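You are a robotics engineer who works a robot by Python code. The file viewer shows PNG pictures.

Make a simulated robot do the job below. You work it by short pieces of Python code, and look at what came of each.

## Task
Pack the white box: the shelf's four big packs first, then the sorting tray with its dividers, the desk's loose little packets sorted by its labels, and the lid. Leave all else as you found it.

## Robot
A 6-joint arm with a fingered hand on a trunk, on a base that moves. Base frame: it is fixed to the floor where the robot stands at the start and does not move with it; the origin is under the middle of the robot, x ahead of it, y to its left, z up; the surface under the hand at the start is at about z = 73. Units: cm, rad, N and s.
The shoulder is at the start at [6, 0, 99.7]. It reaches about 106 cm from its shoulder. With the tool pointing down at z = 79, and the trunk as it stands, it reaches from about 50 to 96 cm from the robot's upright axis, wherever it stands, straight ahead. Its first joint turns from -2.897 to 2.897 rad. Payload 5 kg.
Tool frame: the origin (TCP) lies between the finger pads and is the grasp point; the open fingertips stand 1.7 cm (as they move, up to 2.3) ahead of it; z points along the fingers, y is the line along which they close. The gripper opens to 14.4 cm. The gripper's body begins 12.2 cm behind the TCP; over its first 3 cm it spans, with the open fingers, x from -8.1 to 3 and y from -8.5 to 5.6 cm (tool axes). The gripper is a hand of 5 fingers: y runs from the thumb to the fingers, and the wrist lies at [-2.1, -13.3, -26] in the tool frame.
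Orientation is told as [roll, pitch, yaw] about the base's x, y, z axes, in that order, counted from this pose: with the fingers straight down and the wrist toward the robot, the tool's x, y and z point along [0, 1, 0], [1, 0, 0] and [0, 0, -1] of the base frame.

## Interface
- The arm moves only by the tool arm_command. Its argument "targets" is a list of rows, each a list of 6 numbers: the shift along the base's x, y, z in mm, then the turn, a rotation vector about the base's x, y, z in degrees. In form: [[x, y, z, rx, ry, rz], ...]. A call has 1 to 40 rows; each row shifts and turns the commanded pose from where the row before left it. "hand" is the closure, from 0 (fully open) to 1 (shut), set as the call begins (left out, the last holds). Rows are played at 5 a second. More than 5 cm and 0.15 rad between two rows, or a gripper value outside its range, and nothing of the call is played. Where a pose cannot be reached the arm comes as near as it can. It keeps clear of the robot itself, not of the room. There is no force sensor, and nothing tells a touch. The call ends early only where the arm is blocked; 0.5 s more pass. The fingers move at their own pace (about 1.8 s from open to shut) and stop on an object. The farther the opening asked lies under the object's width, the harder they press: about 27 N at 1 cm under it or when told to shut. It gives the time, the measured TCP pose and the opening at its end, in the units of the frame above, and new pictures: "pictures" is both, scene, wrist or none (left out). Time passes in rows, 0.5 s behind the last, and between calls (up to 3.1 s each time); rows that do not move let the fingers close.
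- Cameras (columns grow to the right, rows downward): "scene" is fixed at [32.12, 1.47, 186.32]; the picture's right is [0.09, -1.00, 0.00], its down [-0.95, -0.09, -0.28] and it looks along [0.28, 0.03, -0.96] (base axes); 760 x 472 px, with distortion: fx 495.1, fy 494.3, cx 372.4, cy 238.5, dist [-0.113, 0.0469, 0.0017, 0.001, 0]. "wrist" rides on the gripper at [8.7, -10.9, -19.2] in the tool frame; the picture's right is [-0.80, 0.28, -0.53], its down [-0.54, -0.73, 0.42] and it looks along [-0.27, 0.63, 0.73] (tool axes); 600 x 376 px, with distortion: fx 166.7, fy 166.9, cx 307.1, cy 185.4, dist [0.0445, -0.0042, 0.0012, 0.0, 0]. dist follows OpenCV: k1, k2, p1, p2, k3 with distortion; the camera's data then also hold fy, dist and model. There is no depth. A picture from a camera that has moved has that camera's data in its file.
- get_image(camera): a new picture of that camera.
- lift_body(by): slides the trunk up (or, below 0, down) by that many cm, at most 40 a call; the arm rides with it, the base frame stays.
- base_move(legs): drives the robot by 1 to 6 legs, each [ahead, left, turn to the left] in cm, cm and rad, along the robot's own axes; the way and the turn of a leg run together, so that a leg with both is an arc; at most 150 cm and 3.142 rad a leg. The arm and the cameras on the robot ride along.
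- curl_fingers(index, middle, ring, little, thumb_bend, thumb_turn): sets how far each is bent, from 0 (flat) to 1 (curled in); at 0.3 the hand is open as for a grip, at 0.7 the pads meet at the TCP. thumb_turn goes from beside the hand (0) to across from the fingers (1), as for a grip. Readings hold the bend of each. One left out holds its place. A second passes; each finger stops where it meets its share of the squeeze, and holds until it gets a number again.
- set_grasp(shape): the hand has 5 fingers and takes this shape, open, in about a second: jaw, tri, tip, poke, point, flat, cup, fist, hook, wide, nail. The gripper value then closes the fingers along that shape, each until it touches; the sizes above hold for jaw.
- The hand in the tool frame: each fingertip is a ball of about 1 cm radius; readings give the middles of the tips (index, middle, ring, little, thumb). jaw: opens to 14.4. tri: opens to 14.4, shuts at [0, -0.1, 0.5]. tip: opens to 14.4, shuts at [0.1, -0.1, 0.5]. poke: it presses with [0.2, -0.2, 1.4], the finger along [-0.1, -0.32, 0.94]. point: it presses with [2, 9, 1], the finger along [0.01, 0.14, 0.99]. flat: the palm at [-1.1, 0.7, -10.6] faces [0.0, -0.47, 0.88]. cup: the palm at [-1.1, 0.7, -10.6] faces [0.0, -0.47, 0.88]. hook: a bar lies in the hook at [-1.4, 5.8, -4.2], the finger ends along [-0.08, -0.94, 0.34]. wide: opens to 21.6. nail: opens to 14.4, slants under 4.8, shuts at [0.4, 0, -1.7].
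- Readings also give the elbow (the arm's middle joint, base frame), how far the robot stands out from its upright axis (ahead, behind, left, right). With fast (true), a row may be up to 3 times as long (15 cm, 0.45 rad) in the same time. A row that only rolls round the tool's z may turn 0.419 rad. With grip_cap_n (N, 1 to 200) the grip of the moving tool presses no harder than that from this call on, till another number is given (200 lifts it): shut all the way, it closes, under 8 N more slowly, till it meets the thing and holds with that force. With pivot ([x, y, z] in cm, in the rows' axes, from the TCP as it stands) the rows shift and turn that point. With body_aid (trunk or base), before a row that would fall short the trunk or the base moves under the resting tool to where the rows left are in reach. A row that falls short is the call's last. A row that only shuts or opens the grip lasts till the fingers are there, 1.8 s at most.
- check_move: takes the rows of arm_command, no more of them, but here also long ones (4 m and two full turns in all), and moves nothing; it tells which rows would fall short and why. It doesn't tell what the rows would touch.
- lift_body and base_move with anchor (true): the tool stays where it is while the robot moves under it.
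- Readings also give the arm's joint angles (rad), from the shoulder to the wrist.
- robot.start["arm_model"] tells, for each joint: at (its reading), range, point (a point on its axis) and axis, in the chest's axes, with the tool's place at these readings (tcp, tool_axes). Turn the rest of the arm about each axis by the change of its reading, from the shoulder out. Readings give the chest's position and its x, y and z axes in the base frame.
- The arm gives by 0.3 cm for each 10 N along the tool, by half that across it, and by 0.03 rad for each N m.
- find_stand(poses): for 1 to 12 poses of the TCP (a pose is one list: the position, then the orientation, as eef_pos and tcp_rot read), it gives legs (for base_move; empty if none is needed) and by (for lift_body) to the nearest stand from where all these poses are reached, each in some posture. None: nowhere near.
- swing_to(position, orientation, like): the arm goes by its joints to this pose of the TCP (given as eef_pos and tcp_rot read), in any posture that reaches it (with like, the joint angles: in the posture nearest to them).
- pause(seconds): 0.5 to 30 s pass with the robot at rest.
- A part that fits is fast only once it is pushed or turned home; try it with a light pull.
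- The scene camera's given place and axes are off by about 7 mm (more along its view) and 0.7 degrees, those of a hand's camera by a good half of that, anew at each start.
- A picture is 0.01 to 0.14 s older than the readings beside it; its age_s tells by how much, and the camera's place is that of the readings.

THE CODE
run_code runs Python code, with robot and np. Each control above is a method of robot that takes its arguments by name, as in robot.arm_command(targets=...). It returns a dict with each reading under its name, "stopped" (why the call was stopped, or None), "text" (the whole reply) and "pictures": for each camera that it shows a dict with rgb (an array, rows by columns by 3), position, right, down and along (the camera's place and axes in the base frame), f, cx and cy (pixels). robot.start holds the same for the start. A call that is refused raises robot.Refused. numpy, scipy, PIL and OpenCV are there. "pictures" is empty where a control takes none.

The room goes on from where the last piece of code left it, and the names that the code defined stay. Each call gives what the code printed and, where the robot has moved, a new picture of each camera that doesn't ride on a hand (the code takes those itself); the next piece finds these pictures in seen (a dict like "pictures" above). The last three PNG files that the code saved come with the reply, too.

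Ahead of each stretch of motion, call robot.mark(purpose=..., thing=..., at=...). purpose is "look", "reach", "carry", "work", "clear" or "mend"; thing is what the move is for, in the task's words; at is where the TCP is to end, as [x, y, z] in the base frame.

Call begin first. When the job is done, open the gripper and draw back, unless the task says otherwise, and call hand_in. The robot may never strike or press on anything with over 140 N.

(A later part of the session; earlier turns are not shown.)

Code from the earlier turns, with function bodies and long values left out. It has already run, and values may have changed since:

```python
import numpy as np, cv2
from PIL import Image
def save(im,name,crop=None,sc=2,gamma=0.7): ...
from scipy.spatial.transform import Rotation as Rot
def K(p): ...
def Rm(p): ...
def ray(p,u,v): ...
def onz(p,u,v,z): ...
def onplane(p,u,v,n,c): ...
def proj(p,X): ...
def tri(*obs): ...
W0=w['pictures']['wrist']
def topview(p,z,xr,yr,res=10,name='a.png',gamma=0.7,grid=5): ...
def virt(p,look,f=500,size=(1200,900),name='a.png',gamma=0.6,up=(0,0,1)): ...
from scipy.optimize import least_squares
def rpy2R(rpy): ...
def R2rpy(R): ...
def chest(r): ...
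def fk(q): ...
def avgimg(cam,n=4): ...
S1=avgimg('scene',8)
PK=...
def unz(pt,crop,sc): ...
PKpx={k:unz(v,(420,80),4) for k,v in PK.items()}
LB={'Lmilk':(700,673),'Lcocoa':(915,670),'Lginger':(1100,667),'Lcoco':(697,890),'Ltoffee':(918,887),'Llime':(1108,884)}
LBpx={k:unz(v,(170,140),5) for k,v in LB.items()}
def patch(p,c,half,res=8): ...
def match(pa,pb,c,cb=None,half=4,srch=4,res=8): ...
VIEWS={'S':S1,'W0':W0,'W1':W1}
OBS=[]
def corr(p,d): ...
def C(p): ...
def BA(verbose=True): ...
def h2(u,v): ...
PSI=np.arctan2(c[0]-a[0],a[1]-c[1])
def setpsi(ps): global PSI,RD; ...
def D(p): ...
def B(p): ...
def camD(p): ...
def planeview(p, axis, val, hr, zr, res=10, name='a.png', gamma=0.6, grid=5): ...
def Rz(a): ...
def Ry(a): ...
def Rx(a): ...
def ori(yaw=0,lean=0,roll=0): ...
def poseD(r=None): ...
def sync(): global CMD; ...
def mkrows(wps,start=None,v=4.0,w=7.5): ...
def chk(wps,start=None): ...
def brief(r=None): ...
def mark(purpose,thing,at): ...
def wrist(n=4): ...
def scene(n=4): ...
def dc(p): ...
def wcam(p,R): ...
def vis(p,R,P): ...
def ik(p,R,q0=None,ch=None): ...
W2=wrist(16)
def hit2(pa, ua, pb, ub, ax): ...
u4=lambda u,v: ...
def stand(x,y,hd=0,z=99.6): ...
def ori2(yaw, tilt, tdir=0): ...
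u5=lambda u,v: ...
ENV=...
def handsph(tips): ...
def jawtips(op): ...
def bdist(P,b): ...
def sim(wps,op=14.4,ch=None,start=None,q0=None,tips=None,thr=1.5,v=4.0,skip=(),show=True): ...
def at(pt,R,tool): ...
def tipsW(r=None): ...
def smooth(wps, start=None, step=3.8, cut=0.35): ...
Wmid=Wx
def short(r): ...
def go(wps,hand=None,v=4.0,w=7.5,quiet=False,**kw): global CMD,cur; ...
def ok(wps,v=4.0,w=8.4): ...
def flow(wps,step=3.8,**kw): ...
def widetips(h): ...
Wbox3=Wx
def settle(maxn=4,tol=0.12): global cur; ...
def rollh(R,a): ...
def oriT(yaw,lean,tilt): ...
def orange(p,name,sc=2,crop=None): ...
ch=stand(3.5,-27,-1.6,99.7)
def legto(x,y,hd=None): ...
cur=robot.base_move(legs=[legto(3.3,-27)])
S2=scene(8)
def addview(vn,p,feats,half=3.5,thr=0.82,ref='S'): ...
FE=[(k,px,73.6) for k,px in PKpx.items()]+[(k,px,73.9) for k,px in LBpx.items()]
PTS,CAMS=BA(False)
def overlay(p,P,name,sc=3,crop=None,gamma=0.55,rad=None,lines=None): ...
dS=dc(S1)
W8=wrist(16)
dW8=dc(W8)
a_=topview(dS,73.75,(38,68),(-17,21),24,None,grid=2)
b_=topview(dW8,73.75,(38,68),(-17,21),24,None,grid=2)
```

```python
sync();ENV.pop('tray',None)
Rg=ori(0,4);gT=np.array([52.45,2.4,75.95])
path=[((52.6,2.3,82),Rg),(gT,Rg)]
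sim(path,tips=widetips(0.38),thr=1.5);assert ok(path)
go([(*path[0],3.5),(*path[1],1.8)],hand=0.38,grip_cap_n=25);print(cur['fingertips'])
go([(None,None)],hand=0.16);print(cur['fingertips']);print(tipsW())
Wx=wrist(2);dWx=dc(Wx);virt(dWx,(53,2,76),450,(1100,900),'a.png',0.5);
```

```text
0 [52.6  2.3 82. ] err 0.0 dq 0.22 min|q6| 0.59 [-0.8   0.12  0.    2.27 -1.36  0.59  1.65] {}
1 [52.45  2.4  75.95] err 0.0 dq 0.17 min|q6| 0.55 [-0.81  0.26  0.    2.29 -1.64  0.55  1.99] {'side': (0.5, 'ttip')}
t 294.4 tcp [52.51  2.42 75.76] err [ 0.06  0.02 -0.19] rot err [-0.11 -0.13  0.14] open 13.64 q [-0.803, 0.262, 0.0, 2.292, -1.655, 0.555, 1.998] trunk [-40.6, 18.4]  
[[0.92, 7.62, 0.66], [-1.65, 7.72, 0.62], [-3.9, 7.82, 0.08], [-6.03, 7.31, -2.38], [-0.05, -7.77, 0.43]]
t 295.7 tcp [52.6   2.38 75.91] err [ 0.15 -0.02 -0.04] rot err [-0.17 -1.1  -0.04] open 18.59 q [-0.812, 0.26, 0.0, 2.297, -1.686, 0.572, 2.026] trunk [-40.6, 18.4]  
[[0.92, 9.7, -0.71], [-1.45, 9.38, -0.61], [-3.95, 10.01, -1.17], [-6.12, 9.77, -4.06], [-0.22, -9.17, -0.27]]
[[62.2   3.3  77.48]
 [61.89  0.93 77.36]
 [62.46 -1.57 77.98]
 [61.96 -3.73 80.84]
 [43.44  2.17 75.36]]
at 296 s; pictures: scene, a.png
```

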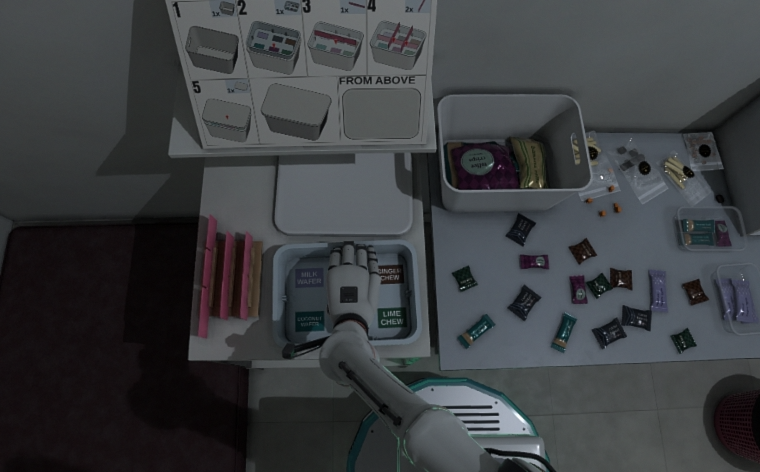

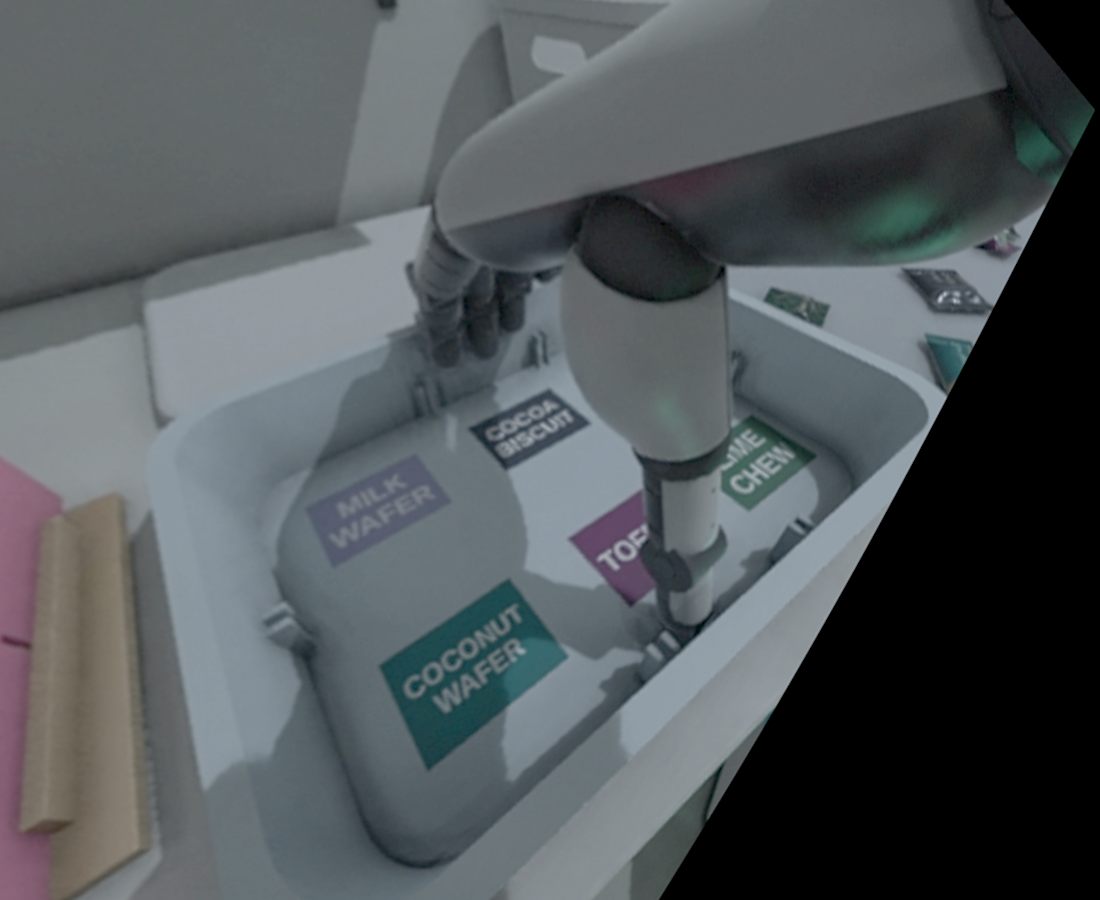

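```python
LC={'Lmilk':(57.7,10.7),'Lcocoa':(57.7,0.55),'Lginger':(57.7,-8.05),'Lcoco':(47.5,10.7),'Ltoffee':(47.5,0.55),'Llime':(47.5,-8.05)}
TRAY0=np.array([52.6,2.0,73.75])
# template of the tray floor (from the first sharp wrist and scene views), used to track the tray's pose
def sample(p,P):
    uv=proj(p,P).astype(np.float32);im=p['rgb'].astype(np.float32)
    return cv2.remap(im,uv[:,0].reshape(-1,1),uv[:,1].reshape(-1,1),cv2.INTER_LINEAR).reshape(-1,3),uv
gx,gy=np.meshgrid(np.arange(-2.9,2.91,0.15),np.arange(-3.9,3.91,0.15),indexing='ij')
TP={k:np.c_[gx.ravel()+c[0],gy.ravel()+c[1],np.full(gx.size,73.75)]-TRAY0 for k,c in LC.items()}
TT={k:sample(dS,TP[k]+TRAY0)[0] for k in TP}
def blur(p,s_):
    q=dict(p);q['rgb']=cv2.GaussianBlur(p['rgb'].astype(np.float32),(0,0),s_) if s_ else p['rgb'];return q
def nrm(a): a=a-a.mean(0);return a/np.sqrt((a**2).mean())
def fittray(obs,x0,free=(0,1,2,3,4,5),verbose=True):
    x=np.array(x0,float);free=list(free)
    for sg in(2.0,0.9,0.4):
        bl=[(blur(p,sg),ks) for p,ks in obs];TB={k:nrm(sample(blur(dS,sg*0.9),TP[k]+TRAY0)[0]) for k in TP}
        def f(y):
            xx=x.copy();xx[free]=y;R=Rot.from_rotvec(xx[3:],degrees=True).as_matrix()
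            return np.concatenate([(nrm(sample(p,TP[k]@R.T+xx[:3])[0])-TB[k]).ravel() for p,ks in bl for k in ks])
        def J(y):
            return np.array([(f(y+d)-f(y-d))/(2*d.sum()) for d in np.diag([0.04 if i<3 else 0.2 for i in free])]).T
        so=least_squares(f,x[free],J,loss='soft_l1',f_scale=0.5,max_nfev=30);x[free]=so.x
    if verbose: print('tray',x,'rms',np.sqrt((so.fun**2).mean()).round(2))
    return x
fittray([(dW8,['Lmilk','Lcocoa','Lcoco','Ltoffee'])],[*TRAY0,0,0,0])
Wx=wrist(4);xa=fittray([(dc(Wx),['Lmilk','Lcocoa','Lcoco'])],[*TRAY0,0,0,0]);pa=poseD()
mark('carry',"the sorting tray onto the white box",(82.5,-34.7,88.6))
go([(CMD[0]+[0,0,2],None,0.7)]);print(cur['fingertips'])
Wx=wrist(4);dWx=dc(Wx);xb=fittray([(dWx,['Lmilk','Lcocoa','Lcoco'])],xa+[0,0,1.7,0,0,0]);virt(dWx,(53,2,78),450,(1100,900),'a.png',0.5);
```

```text
tray [52.58  1.99 73.75  0.58 -0.32  0.16] rms 0.25
tray [52.01  1.94 73.86  0.21  1.59  1.54] rms 0.53
t 297.6 tcp [52.77  2.39 78.02] err [ 0.32 -0.01  0.07] rot err [-0.11 -0.93  0.14] open 18.9 q [-0.806, 0.209, 0.0, 2.292, -1.583, 0.572, 1.904] trunk [-40.6, 18.4]  
[[0.87, 9.29, -0.52], [-1.68, 9.82, -0.68], [-3.85, 10.1, -1.21], [-6.12, 9.77, -4.06], [-0.04, -9.73, -0.64]]
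tray [51.01  2.04 74.89  0.09  7.16  2.7 ] rms 0.52
at 298 s; pictures: scene, a.png
```

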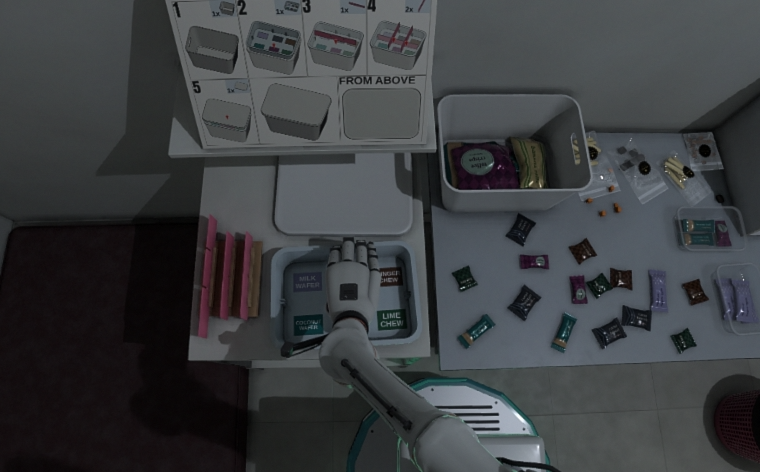

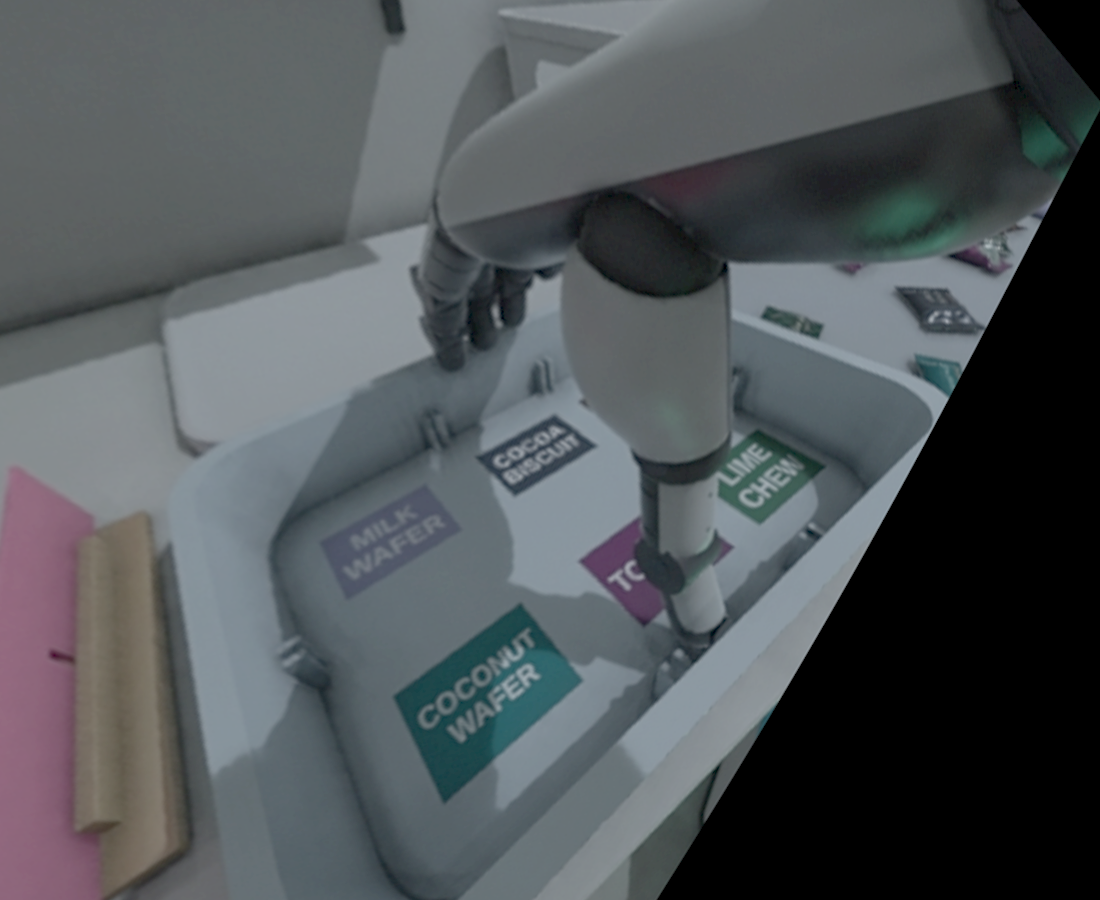

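```python
mark('mend',"the sorting tray: seat the fingers deeper",(52,2.3,75.1))
go([(CMD[0]+[0,0,-2],None,1.0)],quiet=True)
go([(None,None)],hand=0.31);print(cur['fingertips'])
Wx=wrist(4);dWx=dc(Wx);xa=fittray([(dWx,['Lmilk','Lcocoa','Lcoco'])],[51.7,2,73.75,0,0,2],free=(0,1,5));print(tipsW())
virt(dWx,(53,2,78),450,(1100,900),'a.png',0.5);
```

```text
t 299.2 tcp [52.75  2.5  75.93] err [ 0.3   0.1  -0.02] rot err [-0.17 -0.35  0.02] open 15.38 q [-0.806, 0.264, 0.0, 2.29, -1.669, 0.56, 2.011] trunk [-40.6, 18.4]  
[[0.81, 8.84, 0.09], [-1.65, 8.97, 0.13], [-3.88, 8.73, -0.28], [-6.19, 8.66, -2.99], [0.01, -8.44, 0.2]]
tray [52.56  2.4  73.75  0.    0.    3.6 ] rms 0.61
[[61.57  3.32 76.51]
 [61.71  0.86 76.49]
 [61.44 -1.37 76.88]
 [61.16 -3.67 79.59]
 [44.35  2.51 75.09]]
at 299 s; pictures: scene, a.png
```

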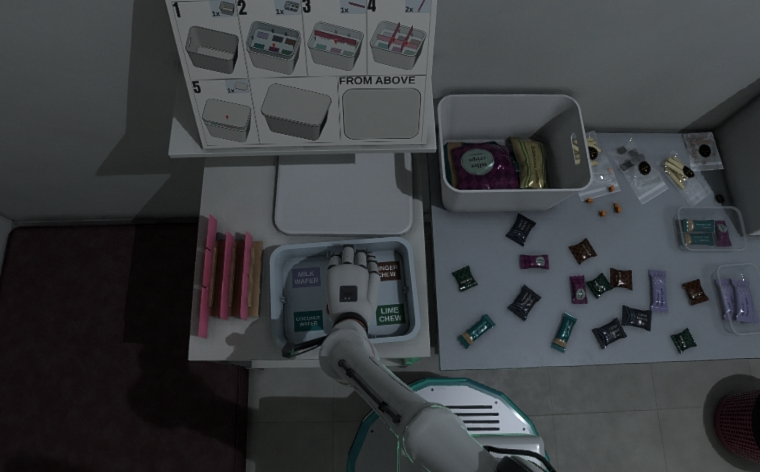

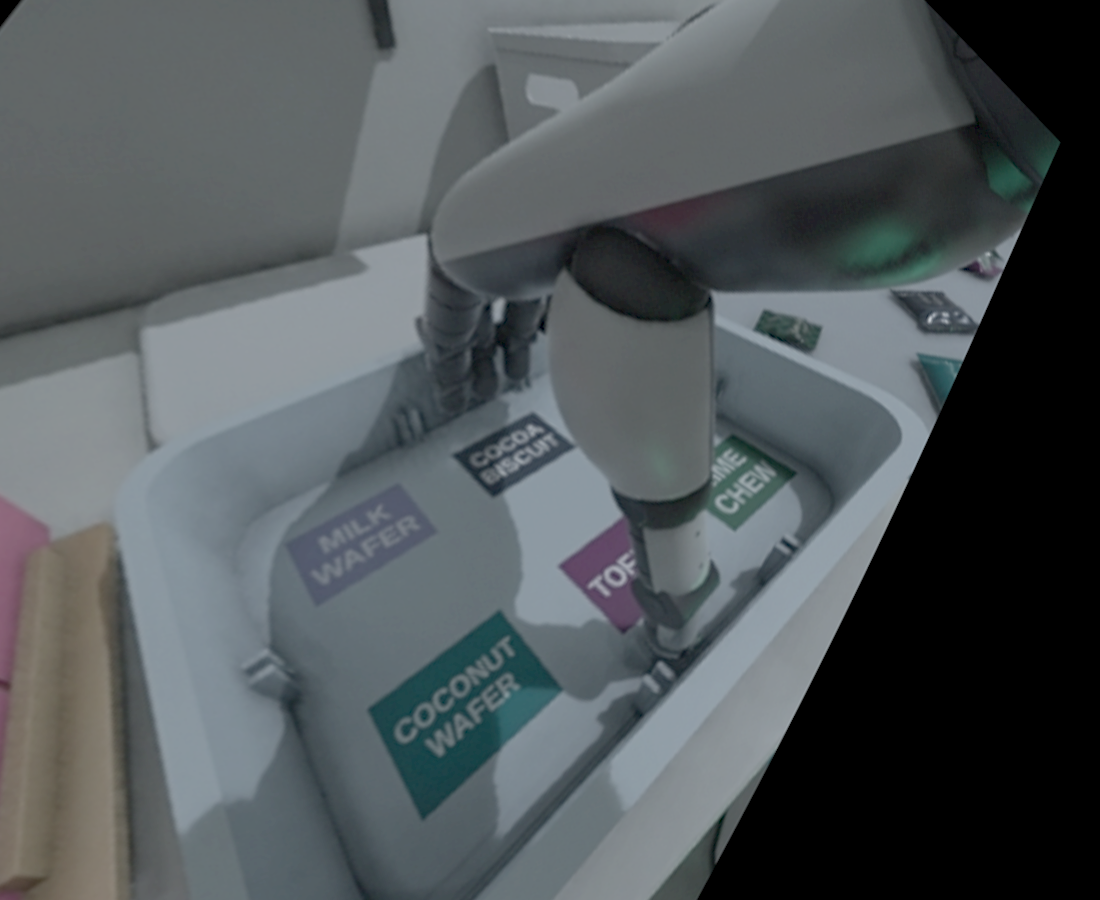

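```python
import inspect
brief()
```

```text
t 299.2 tcp [52.75  2.5  75.93] err [ 0.3   0.1  -0.02] rot err [-0.17 -0.35  0.02] open 15.38 q [-0.806, 0.264, 0.0, 2.29, -1.669, 0.56, 2.011] trunk [-40.6, 18.4]
at 299 s; pictures: none, as the robot has not moved
```

```python
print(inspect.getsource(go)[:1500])
w=wrist(6);s=scene(6);dw=dc(w);ds=dc(s)
save(w['rgb'],'a.png',None,2,0.6)
topview(ds,79.1,(35,75),(-20,40),18,'b.png',0.7)
print(cur['fingertips'],tipsW())
print(TP.keys(),TRAY0)
```

```text
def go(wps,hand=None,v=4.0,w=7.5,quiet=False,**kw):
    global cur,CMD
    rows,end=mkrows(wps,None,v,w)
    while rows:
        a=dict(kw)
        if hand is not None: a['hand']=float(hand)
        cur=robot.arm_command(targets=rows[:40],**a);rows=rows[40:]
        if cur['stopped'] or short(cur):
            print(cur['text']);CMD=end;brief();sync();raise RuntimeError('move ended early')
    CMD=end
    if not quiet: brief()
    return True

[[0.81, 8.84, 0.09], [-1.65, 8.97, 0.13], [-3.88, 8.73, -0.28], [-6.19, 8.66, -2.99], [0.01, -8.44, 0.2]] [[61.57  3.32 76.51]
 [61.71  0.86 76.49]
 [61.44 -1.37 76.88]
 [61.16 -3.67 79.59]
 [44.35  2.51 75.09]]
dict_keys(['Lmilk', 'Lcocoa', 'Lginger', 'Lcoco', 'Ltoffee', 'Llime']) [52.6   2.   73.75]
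at 299 s; pictures: a.png, b.png
```

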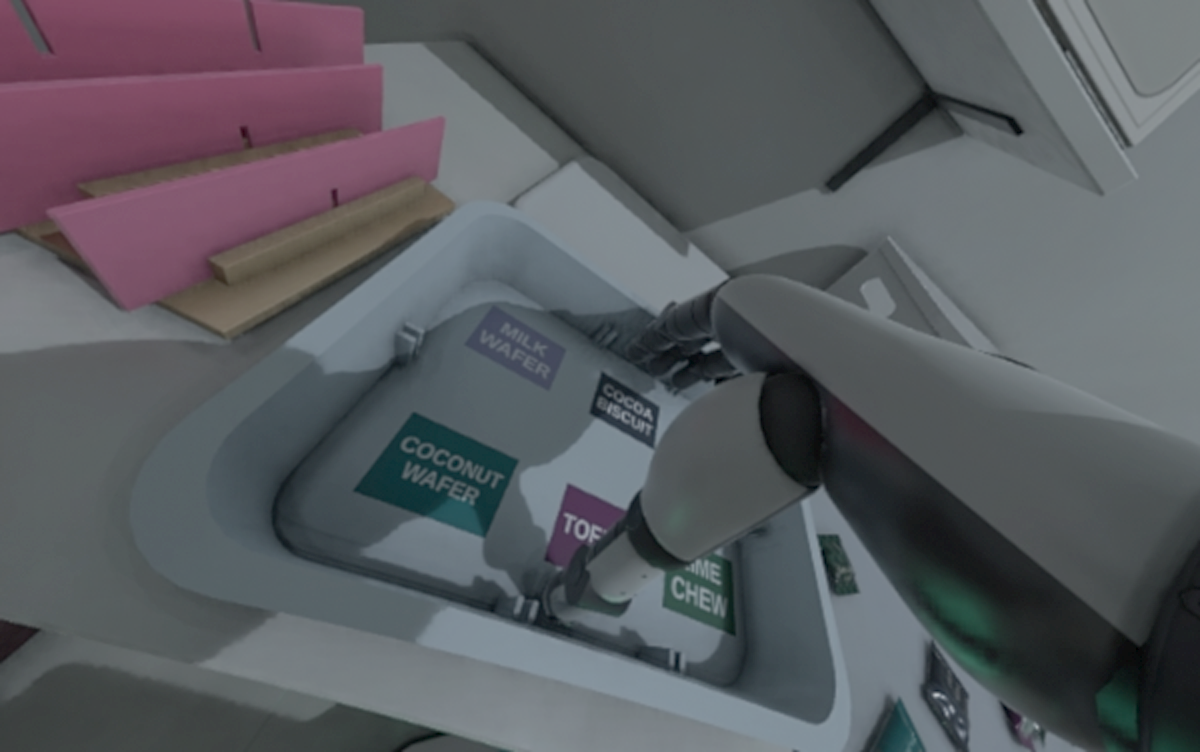

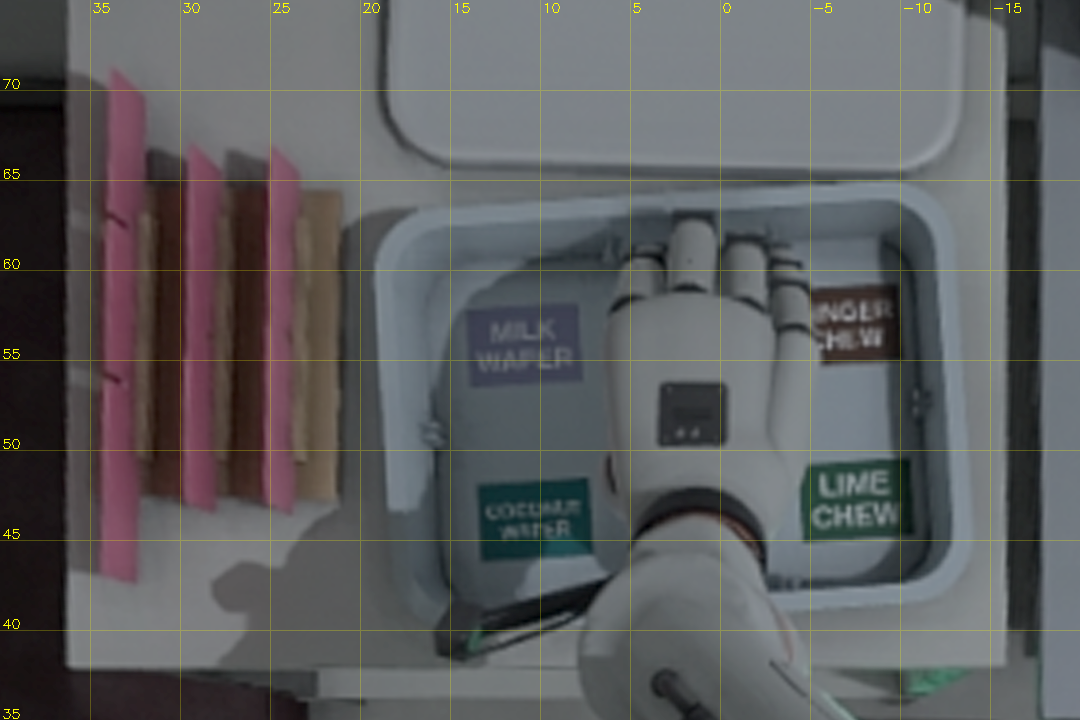

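```python
xt=fittray([(ds,['Lmilk','Lcoco','Llime']),(dw,['Lmilk','Lcoco','Lcocoa'])],[52.7,2.8,73.75,0,0,4],free=(0,1,5))
xt2=fittray([(ds,['Lmilk','Lcoco','Llime'])],[52.7,2.8,73.75,0,0,4],free=(0,1,5))
xt3=fittray([(dw,['Lmilk','Lcoco','Lcocoa'])],[52.7,2.8,73.75,0,0,4],free=(0,1,5))
def rr(cx,cy,a,b,r,z,yaw=0,n=6):
    P=[]
    for sx,sy,t0 in[(1,1,0),(-1,1,90),(-1,-1,180),(1,-1,270)]:
        for t in np.radians(np.linspace(t0,t0+90,n)): P.append([sx*(a/2-r)+r*np.cos(t),sy*(b/2-r)+r*np.sin(t),0])
    P=np.array(P+[P[0]])@Rz(yaw).T+[cx,cy,z];return P
L=[rr(xt[0],xt[1],23.55,32.4,4,79.1,xt[5]),rr(xt[0],xt[1],21.4,30.2,3,79.1,xt[5]),rr(xt[0],xt[1],20.3,28.9,2.5,73.75,xt[5])]
overlay(dw,tipsW(),'a.png',2,lines=L,rad=1)
u=proj(ds,np.array([[52,2,76]]))[0].astype(int)
overlay(ds,tipsW(),'b.png',5,(u[0]-110,u[1]-80,u[0]+110,u[1]+80),lines=L)
```

```text
tray [52.51  2.48 73.75  0.    0.    3.39] rms 0.57
tray [52.48  2.55 73.75  0.    0.    3.48] rms 0.48
tray [52.56  2.4  73.75  0.    0.    3.61] rms 0.61
Traceback (most recent call last):
  File "code105", line 13, in <module>
    overlay(ds,tipsW(),'b.png',5,(u[0]-110,u[1]-80,u[0]+110,u[1]+80),lines=L)
                                  ~^^^
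IndexError: invalid index to scalar variable.
at 299 s; pictures: a.png
```

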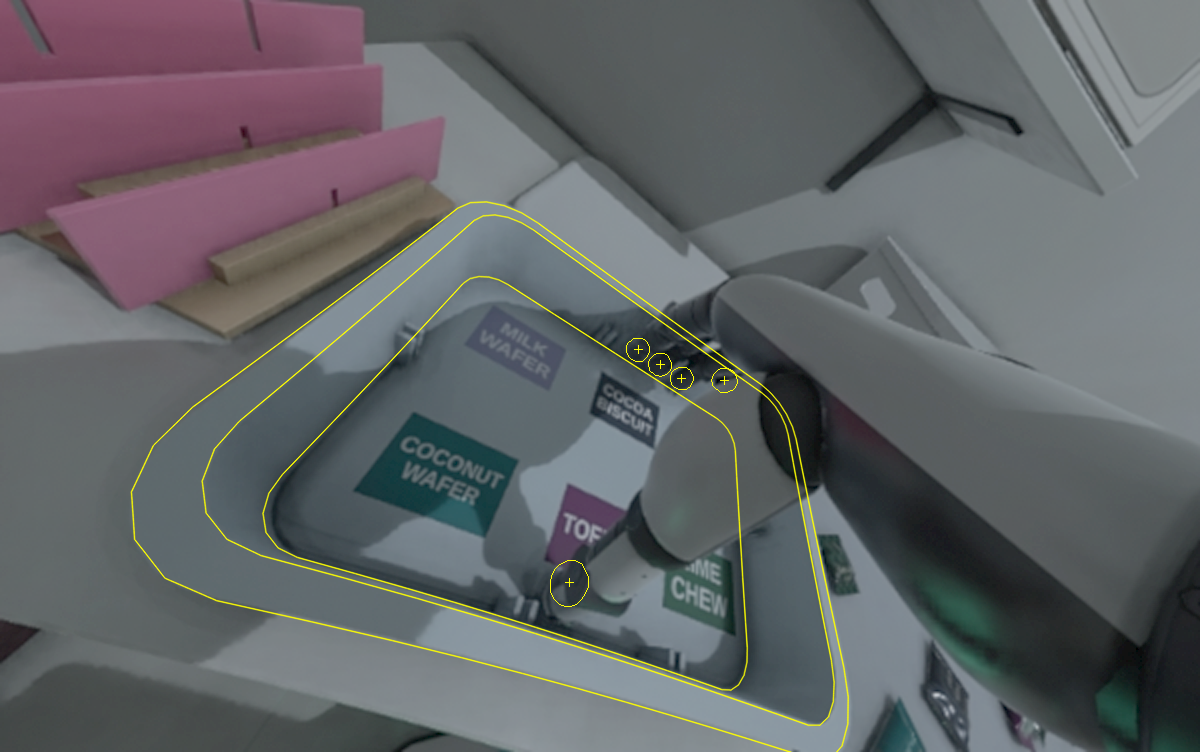

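```python
TC=np.array([52.52,2.47,73.75]);ty=3.5
pg=TC+Rz(ty)@np.array([-0.3,0.3,0]);pg[2]=75.15
mark('mend','sorting tray',pg)
go([(pg,ori(ty,0),0.6)],hand=0.34,w=2.5)
print(cur['fingertips'],tipsW())
go([(None,None)],hand=0.14)
settle(3)
print(tipsW());brief()
w=wrist(4);dw=dc(w);s=scene(4);ds=dc(s)
xt=fittray([(ds,['Lmilk','Lcoco','Llime']),(dw,['Lmilk','Lcoco','Lcocoa'])],[52.5,2.5,73.75,0,0,3.5],free=(0,1,5))
save(w['rgb'],'a.png',None,2,0.6)
```

```text
t 300.7 tcp [52.5   2.87 75.1 ] err [ 0.3   0.11 -0.05] rot err [ 0.23 -0.04 -0.15] open 13.92 q [-0.763, 0.274, 0.0, 2.26, -1.51, 0.452, 1.838] trunk [-40.6, 18.4]  
[[0.79, 7.55, 0.59], [-1.58, 8.24, 0.6], [-3.99, 8.18, 0.13], [-6.14, 8.03, -2.62], [0.0, -8.2, 0.27]] [[59.99  4.1  74.52]
 [60.82  1.77 74.5 ]
 [60.9  -0.64 74.96]
 [60.88 -2.81 77.7 ]
 [44.32  2.39 74.82]]
t 302.2 tcp [52.49  2.88 75.1 ] err [ 0.29  0.12 -0.05] rot err [ 0.23 -0.04 -0.15] open 18.19 q [-0.763, 0.274, 0.0, 2.26, -1.511, 0.45, 1.838] trunk [-40.6, 18.4]  
open 18.04 [[0.79, 10.12, -0.93], [-1.51, 9.08, -0.37], [-3.96, 10.29, -1.28], [-6.08, 9.66, -3.87], [-0.19, -8.6, -0.24]]
[[62.43  4.17 76.18]
 [61.53  1.81 75.61]
 [62.88 -0.57 76.51]
 [62.38 -2.73 79.1 ]
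 [43.8   2.1  75.51]]
t 302.7 tcp [52.37  2.79 75.26] err [0.17 0.04 0.11] rot err [ 0.23  0.07 -0.15] open 18.04 q [-0.763, 0.274, 0.0, 2.258, -1.504, 0.45, 1.833] trunk [-40.6, 18.4]  
tray [52.53  2.52 73.75  0.    0.    4.88] rms 0.71
at 303 s; pictures: scene, a.png
```

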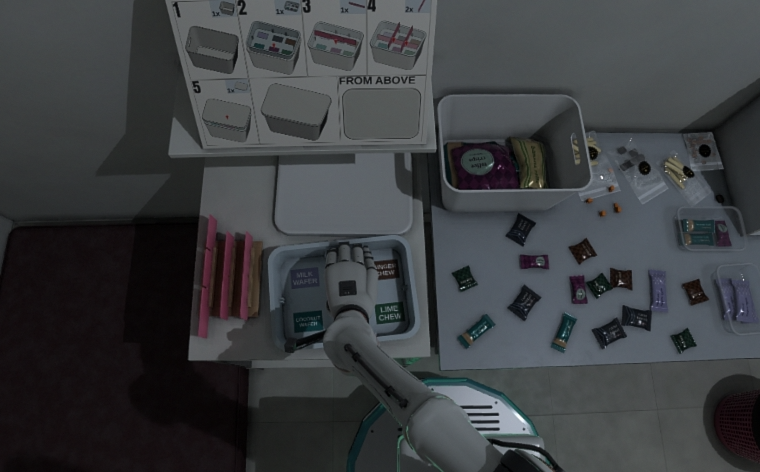

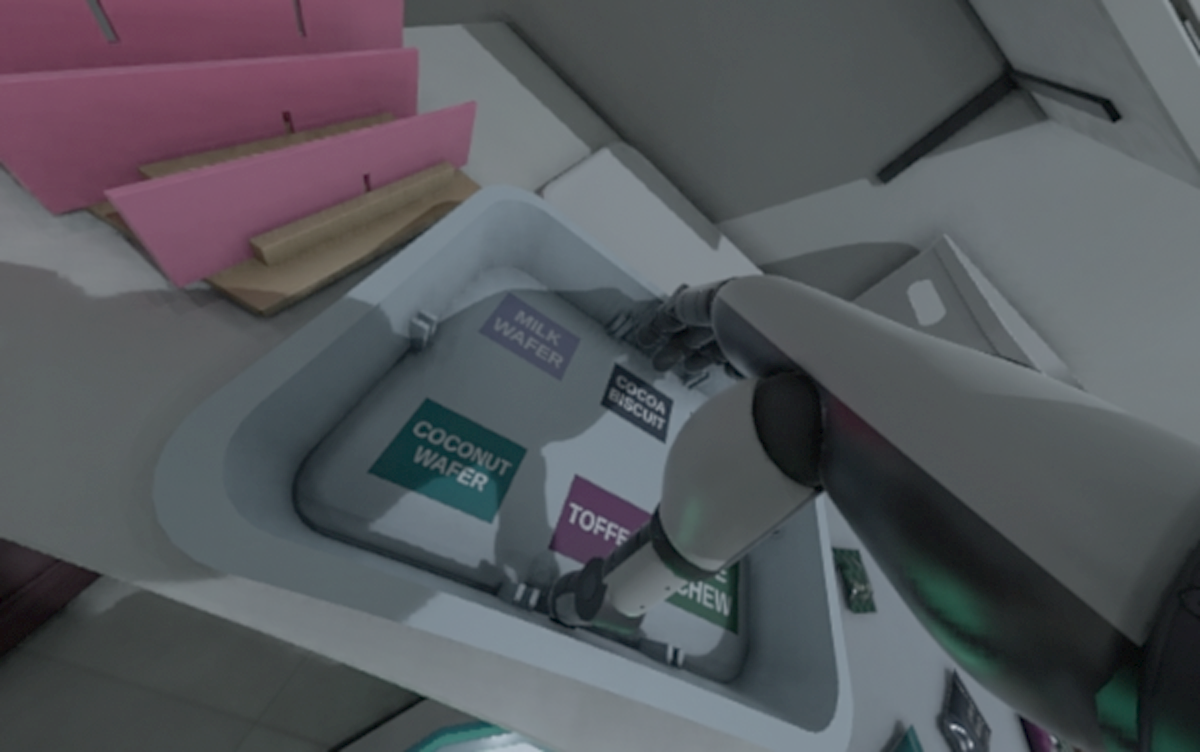

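```python
for x0 in ([53,2.5,73.75,0,0,4.5],[53,2.8,74,0,0,3.5]):
    xt=fittray([(ds,['Lmilk','Lcoco','Llime']),(dw,['Lmilk','Lcoco','Lcocoa'])],x0)
    xa=fittray([(dw,['Lmilk','Lcoco','Lcocoa'])],x0)
def traylines(x):
    R=Rot.from_rotvec(x[3:],degrees=True).as_matrix()
    return [l@R.T+x[:3] for l in [rr(0,0,23.55,32.4,4,5.35),rr(0,0,21.4,30.2,3,5.35),rr(0,0,20.3,28.9,2.5,0)]]
overlay(dw,tipsW(),'a.png',2,lines=traylines(xt),rad=1)
u=proj(ds,np.array([52,2,76.])).ravel().astype(int)
overlay(ds,tipsW(),'b.png',5,(u[0]-110,u[1]-80,u[0]+110,u[1]+80),lines=traylines(xt))
```

```text
tray [52.54  2.55 73.79 -1.11  0.7   4.51] rms 0.7
tray [52.54  2.38 73.71 -0.01  0.24  5.02] rms 0.65
tray [52.54  2.55 73.8  -1.12  0.78  4.51] rms 0.7
tray [52.53  2.38 73.72 -0.    0.27  5.02] rms 0.65
at 303 s; pictures: a.png, b.png
```

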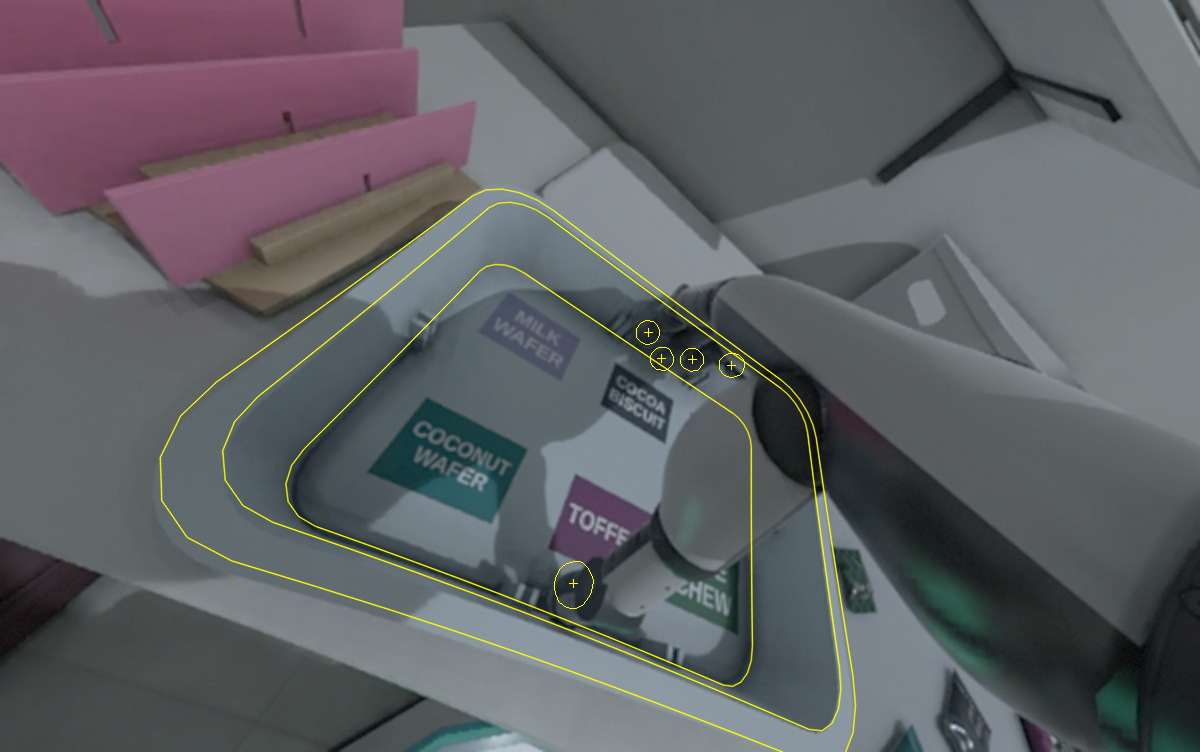

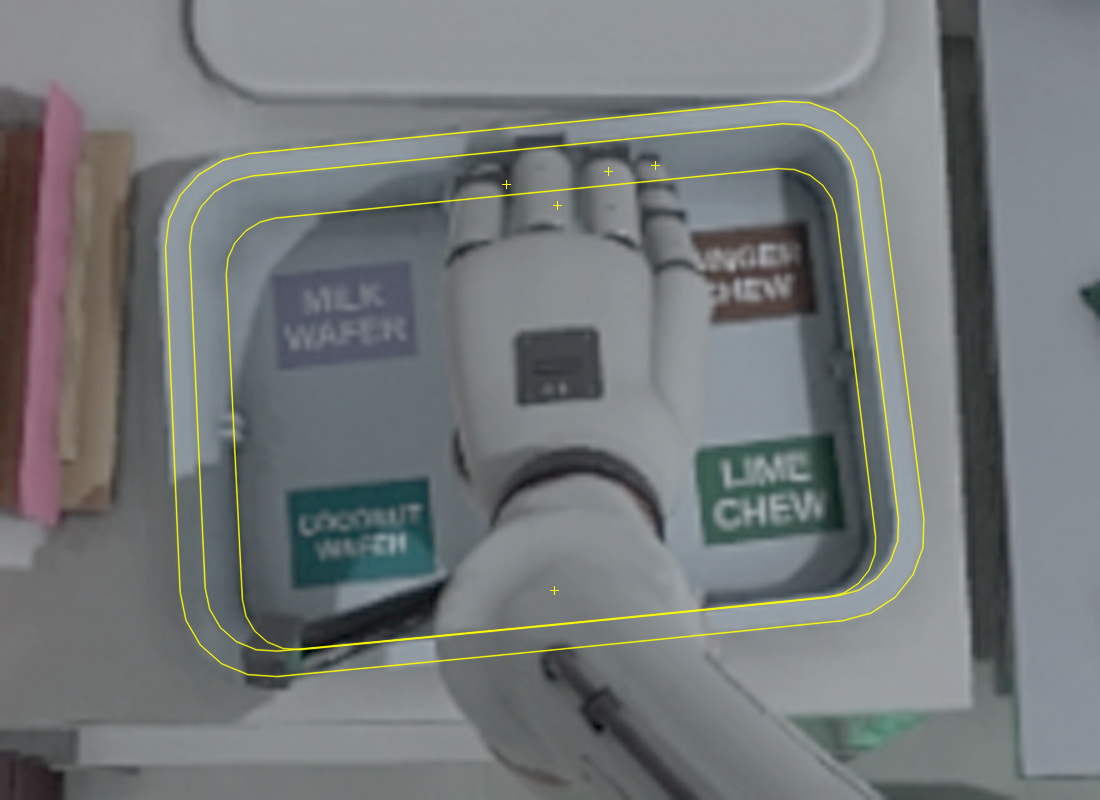

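```python
xt0=xa.copy();w0=dw
mark('carry','sorting tray',CMD[0]+[0,0,3])
go([(CMD[0]+[0,0,3],None,1.0)])
print(cur['fingertips'])
w=wrist(4);dw=dc(w);s=scene(4);ds=dc(s)
save(w['rgb'],'a.png',None,2,0.6)
xa=fittray([(dw,['Lmilk','Lcoco','Lcocoa'])],xt0+[0,0,3,0,0,0])
```

```text
t 303.8 tcp [52.34  2.72 78.14] err [ 0.14 -0.03 -0.01] rot err [ 0.23  0.07 -0.15] open 18.13 q [-0.763, 0.202, 0.0, 2.255, -1.339, 0.475, 1.639] trunk [-40.6, 18.4]  
[[0.88, 10.0, -0.89], [-1.54, 9.06, -0.55], [-3.94, 10.28, -1.28], [-6.08, 9.66, -3.87], [-0.14, -8.82, -0.26]]
tray [52.24  2.56 76.24 -0.32  3.32  5.52] rms 0.59
at 304 s; pictures: scene, a.png
```

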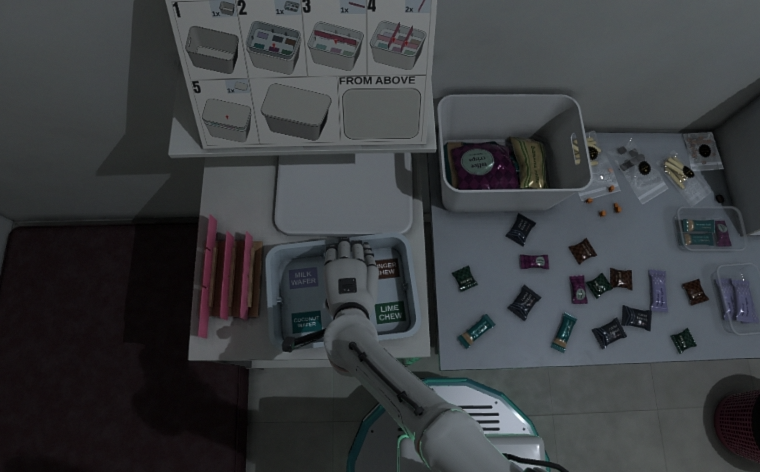

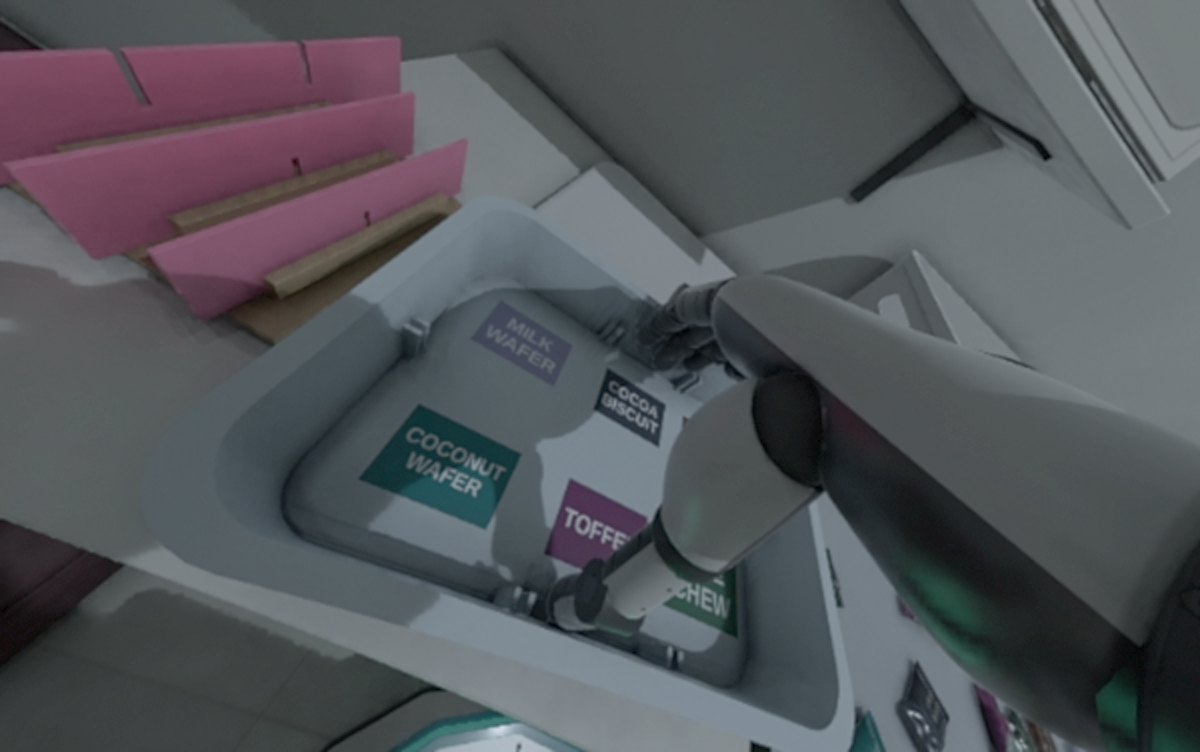

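```python
r=robot.get_image(camera='wrist');print(r.get('clock'),r.get('fingertips'))
w=wrist(4);dw=dc(w)
xb=fittray([(dw,['Lmilk','Lcoco','Lcocoa'])],xa)
overlay(dw,tipsW(),'a.png',4,(220,90,440,330),lines=traylines(xb),rad=1)
save(w['rgb'],'b.png',(270,110,400,220),8,0.55)
```

```text
None None
tray [52.24  2.56 76.24 -0.33  3.31  5.52] rms 0.59
at 304 s; pictures: a.png, b.png
```

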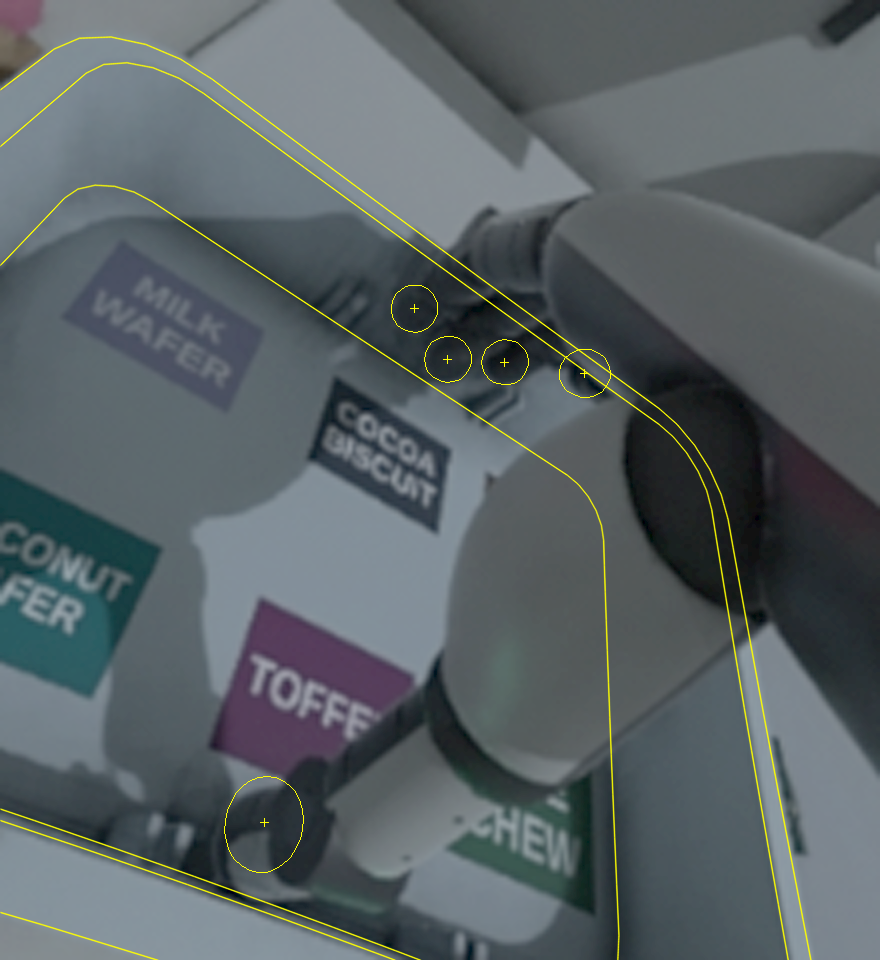

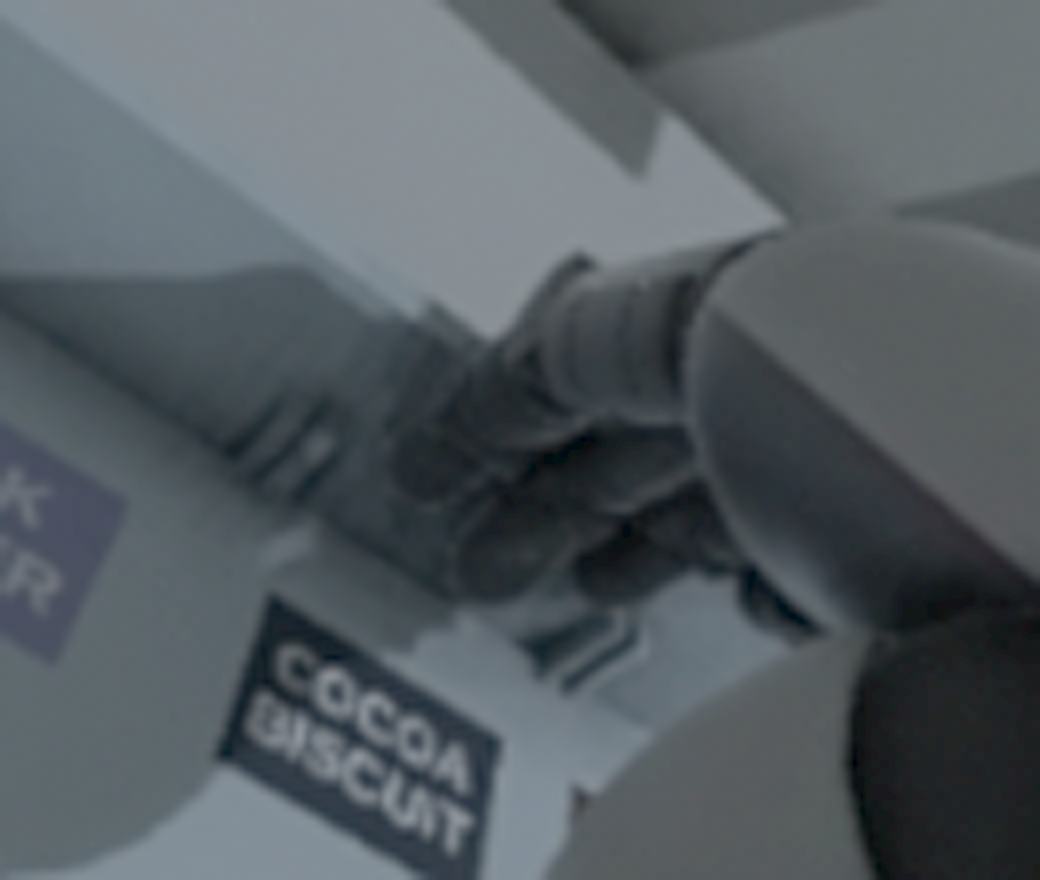

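```python
go([(None,None)],hand=0.07)
print(cur['fingertips'])
w=wrist(4);dw=dc(w)
xc=fittray([(dw,['Lmilk','Lcoco','Lcocoa'])],xb)
cur=robot.pause(seconds=1.5);print(cur['fingertips'])
w=wrist(4);dw=dc(w)
xd=fittray([(dw,['Lmilk','Lcoco','Lcocoa'])],xc)
overlay(dw,tipsW(),'a.png',2,None,lines=traylines(xd),rad=1)
save(w['rgb'],'b.png',(270,110,400,220),8,0.55)
```

```text
t 305.1 tcp [52.51  2.85 78.27] err [0.31 0.1  0.12] rot err [ 0.33 -0.78 -0.03] open 20.02 q [-0.766, 0.199, 0.0, 2.262, -1.377, 0.476, 1.676] trunk [-40.6, 18.4]  
[[0.78, 9.44, -1.16], [-1.59, 11.32, -1.75], [-3.92, 11.14, -2.1], [-6.3, 10.52, -4.66], [-0.09, -9.9, -1.13]]
tray [52.56  2.99 76.58  0.41  6.19  8.79] rms 1.27
[[0.78, 9.44, -1.16], [-1.61, 11.12, -1.58], [-3.92, 11.14, -2.1], [-6.3, 10.52, -4.66], [0.09, -10.03, -1.02]]
tray [53.16  3.21 76.25  2.57 16.14  9.86] rms 1.18
at 307 s; pictures: scene, a.png, b.png
```

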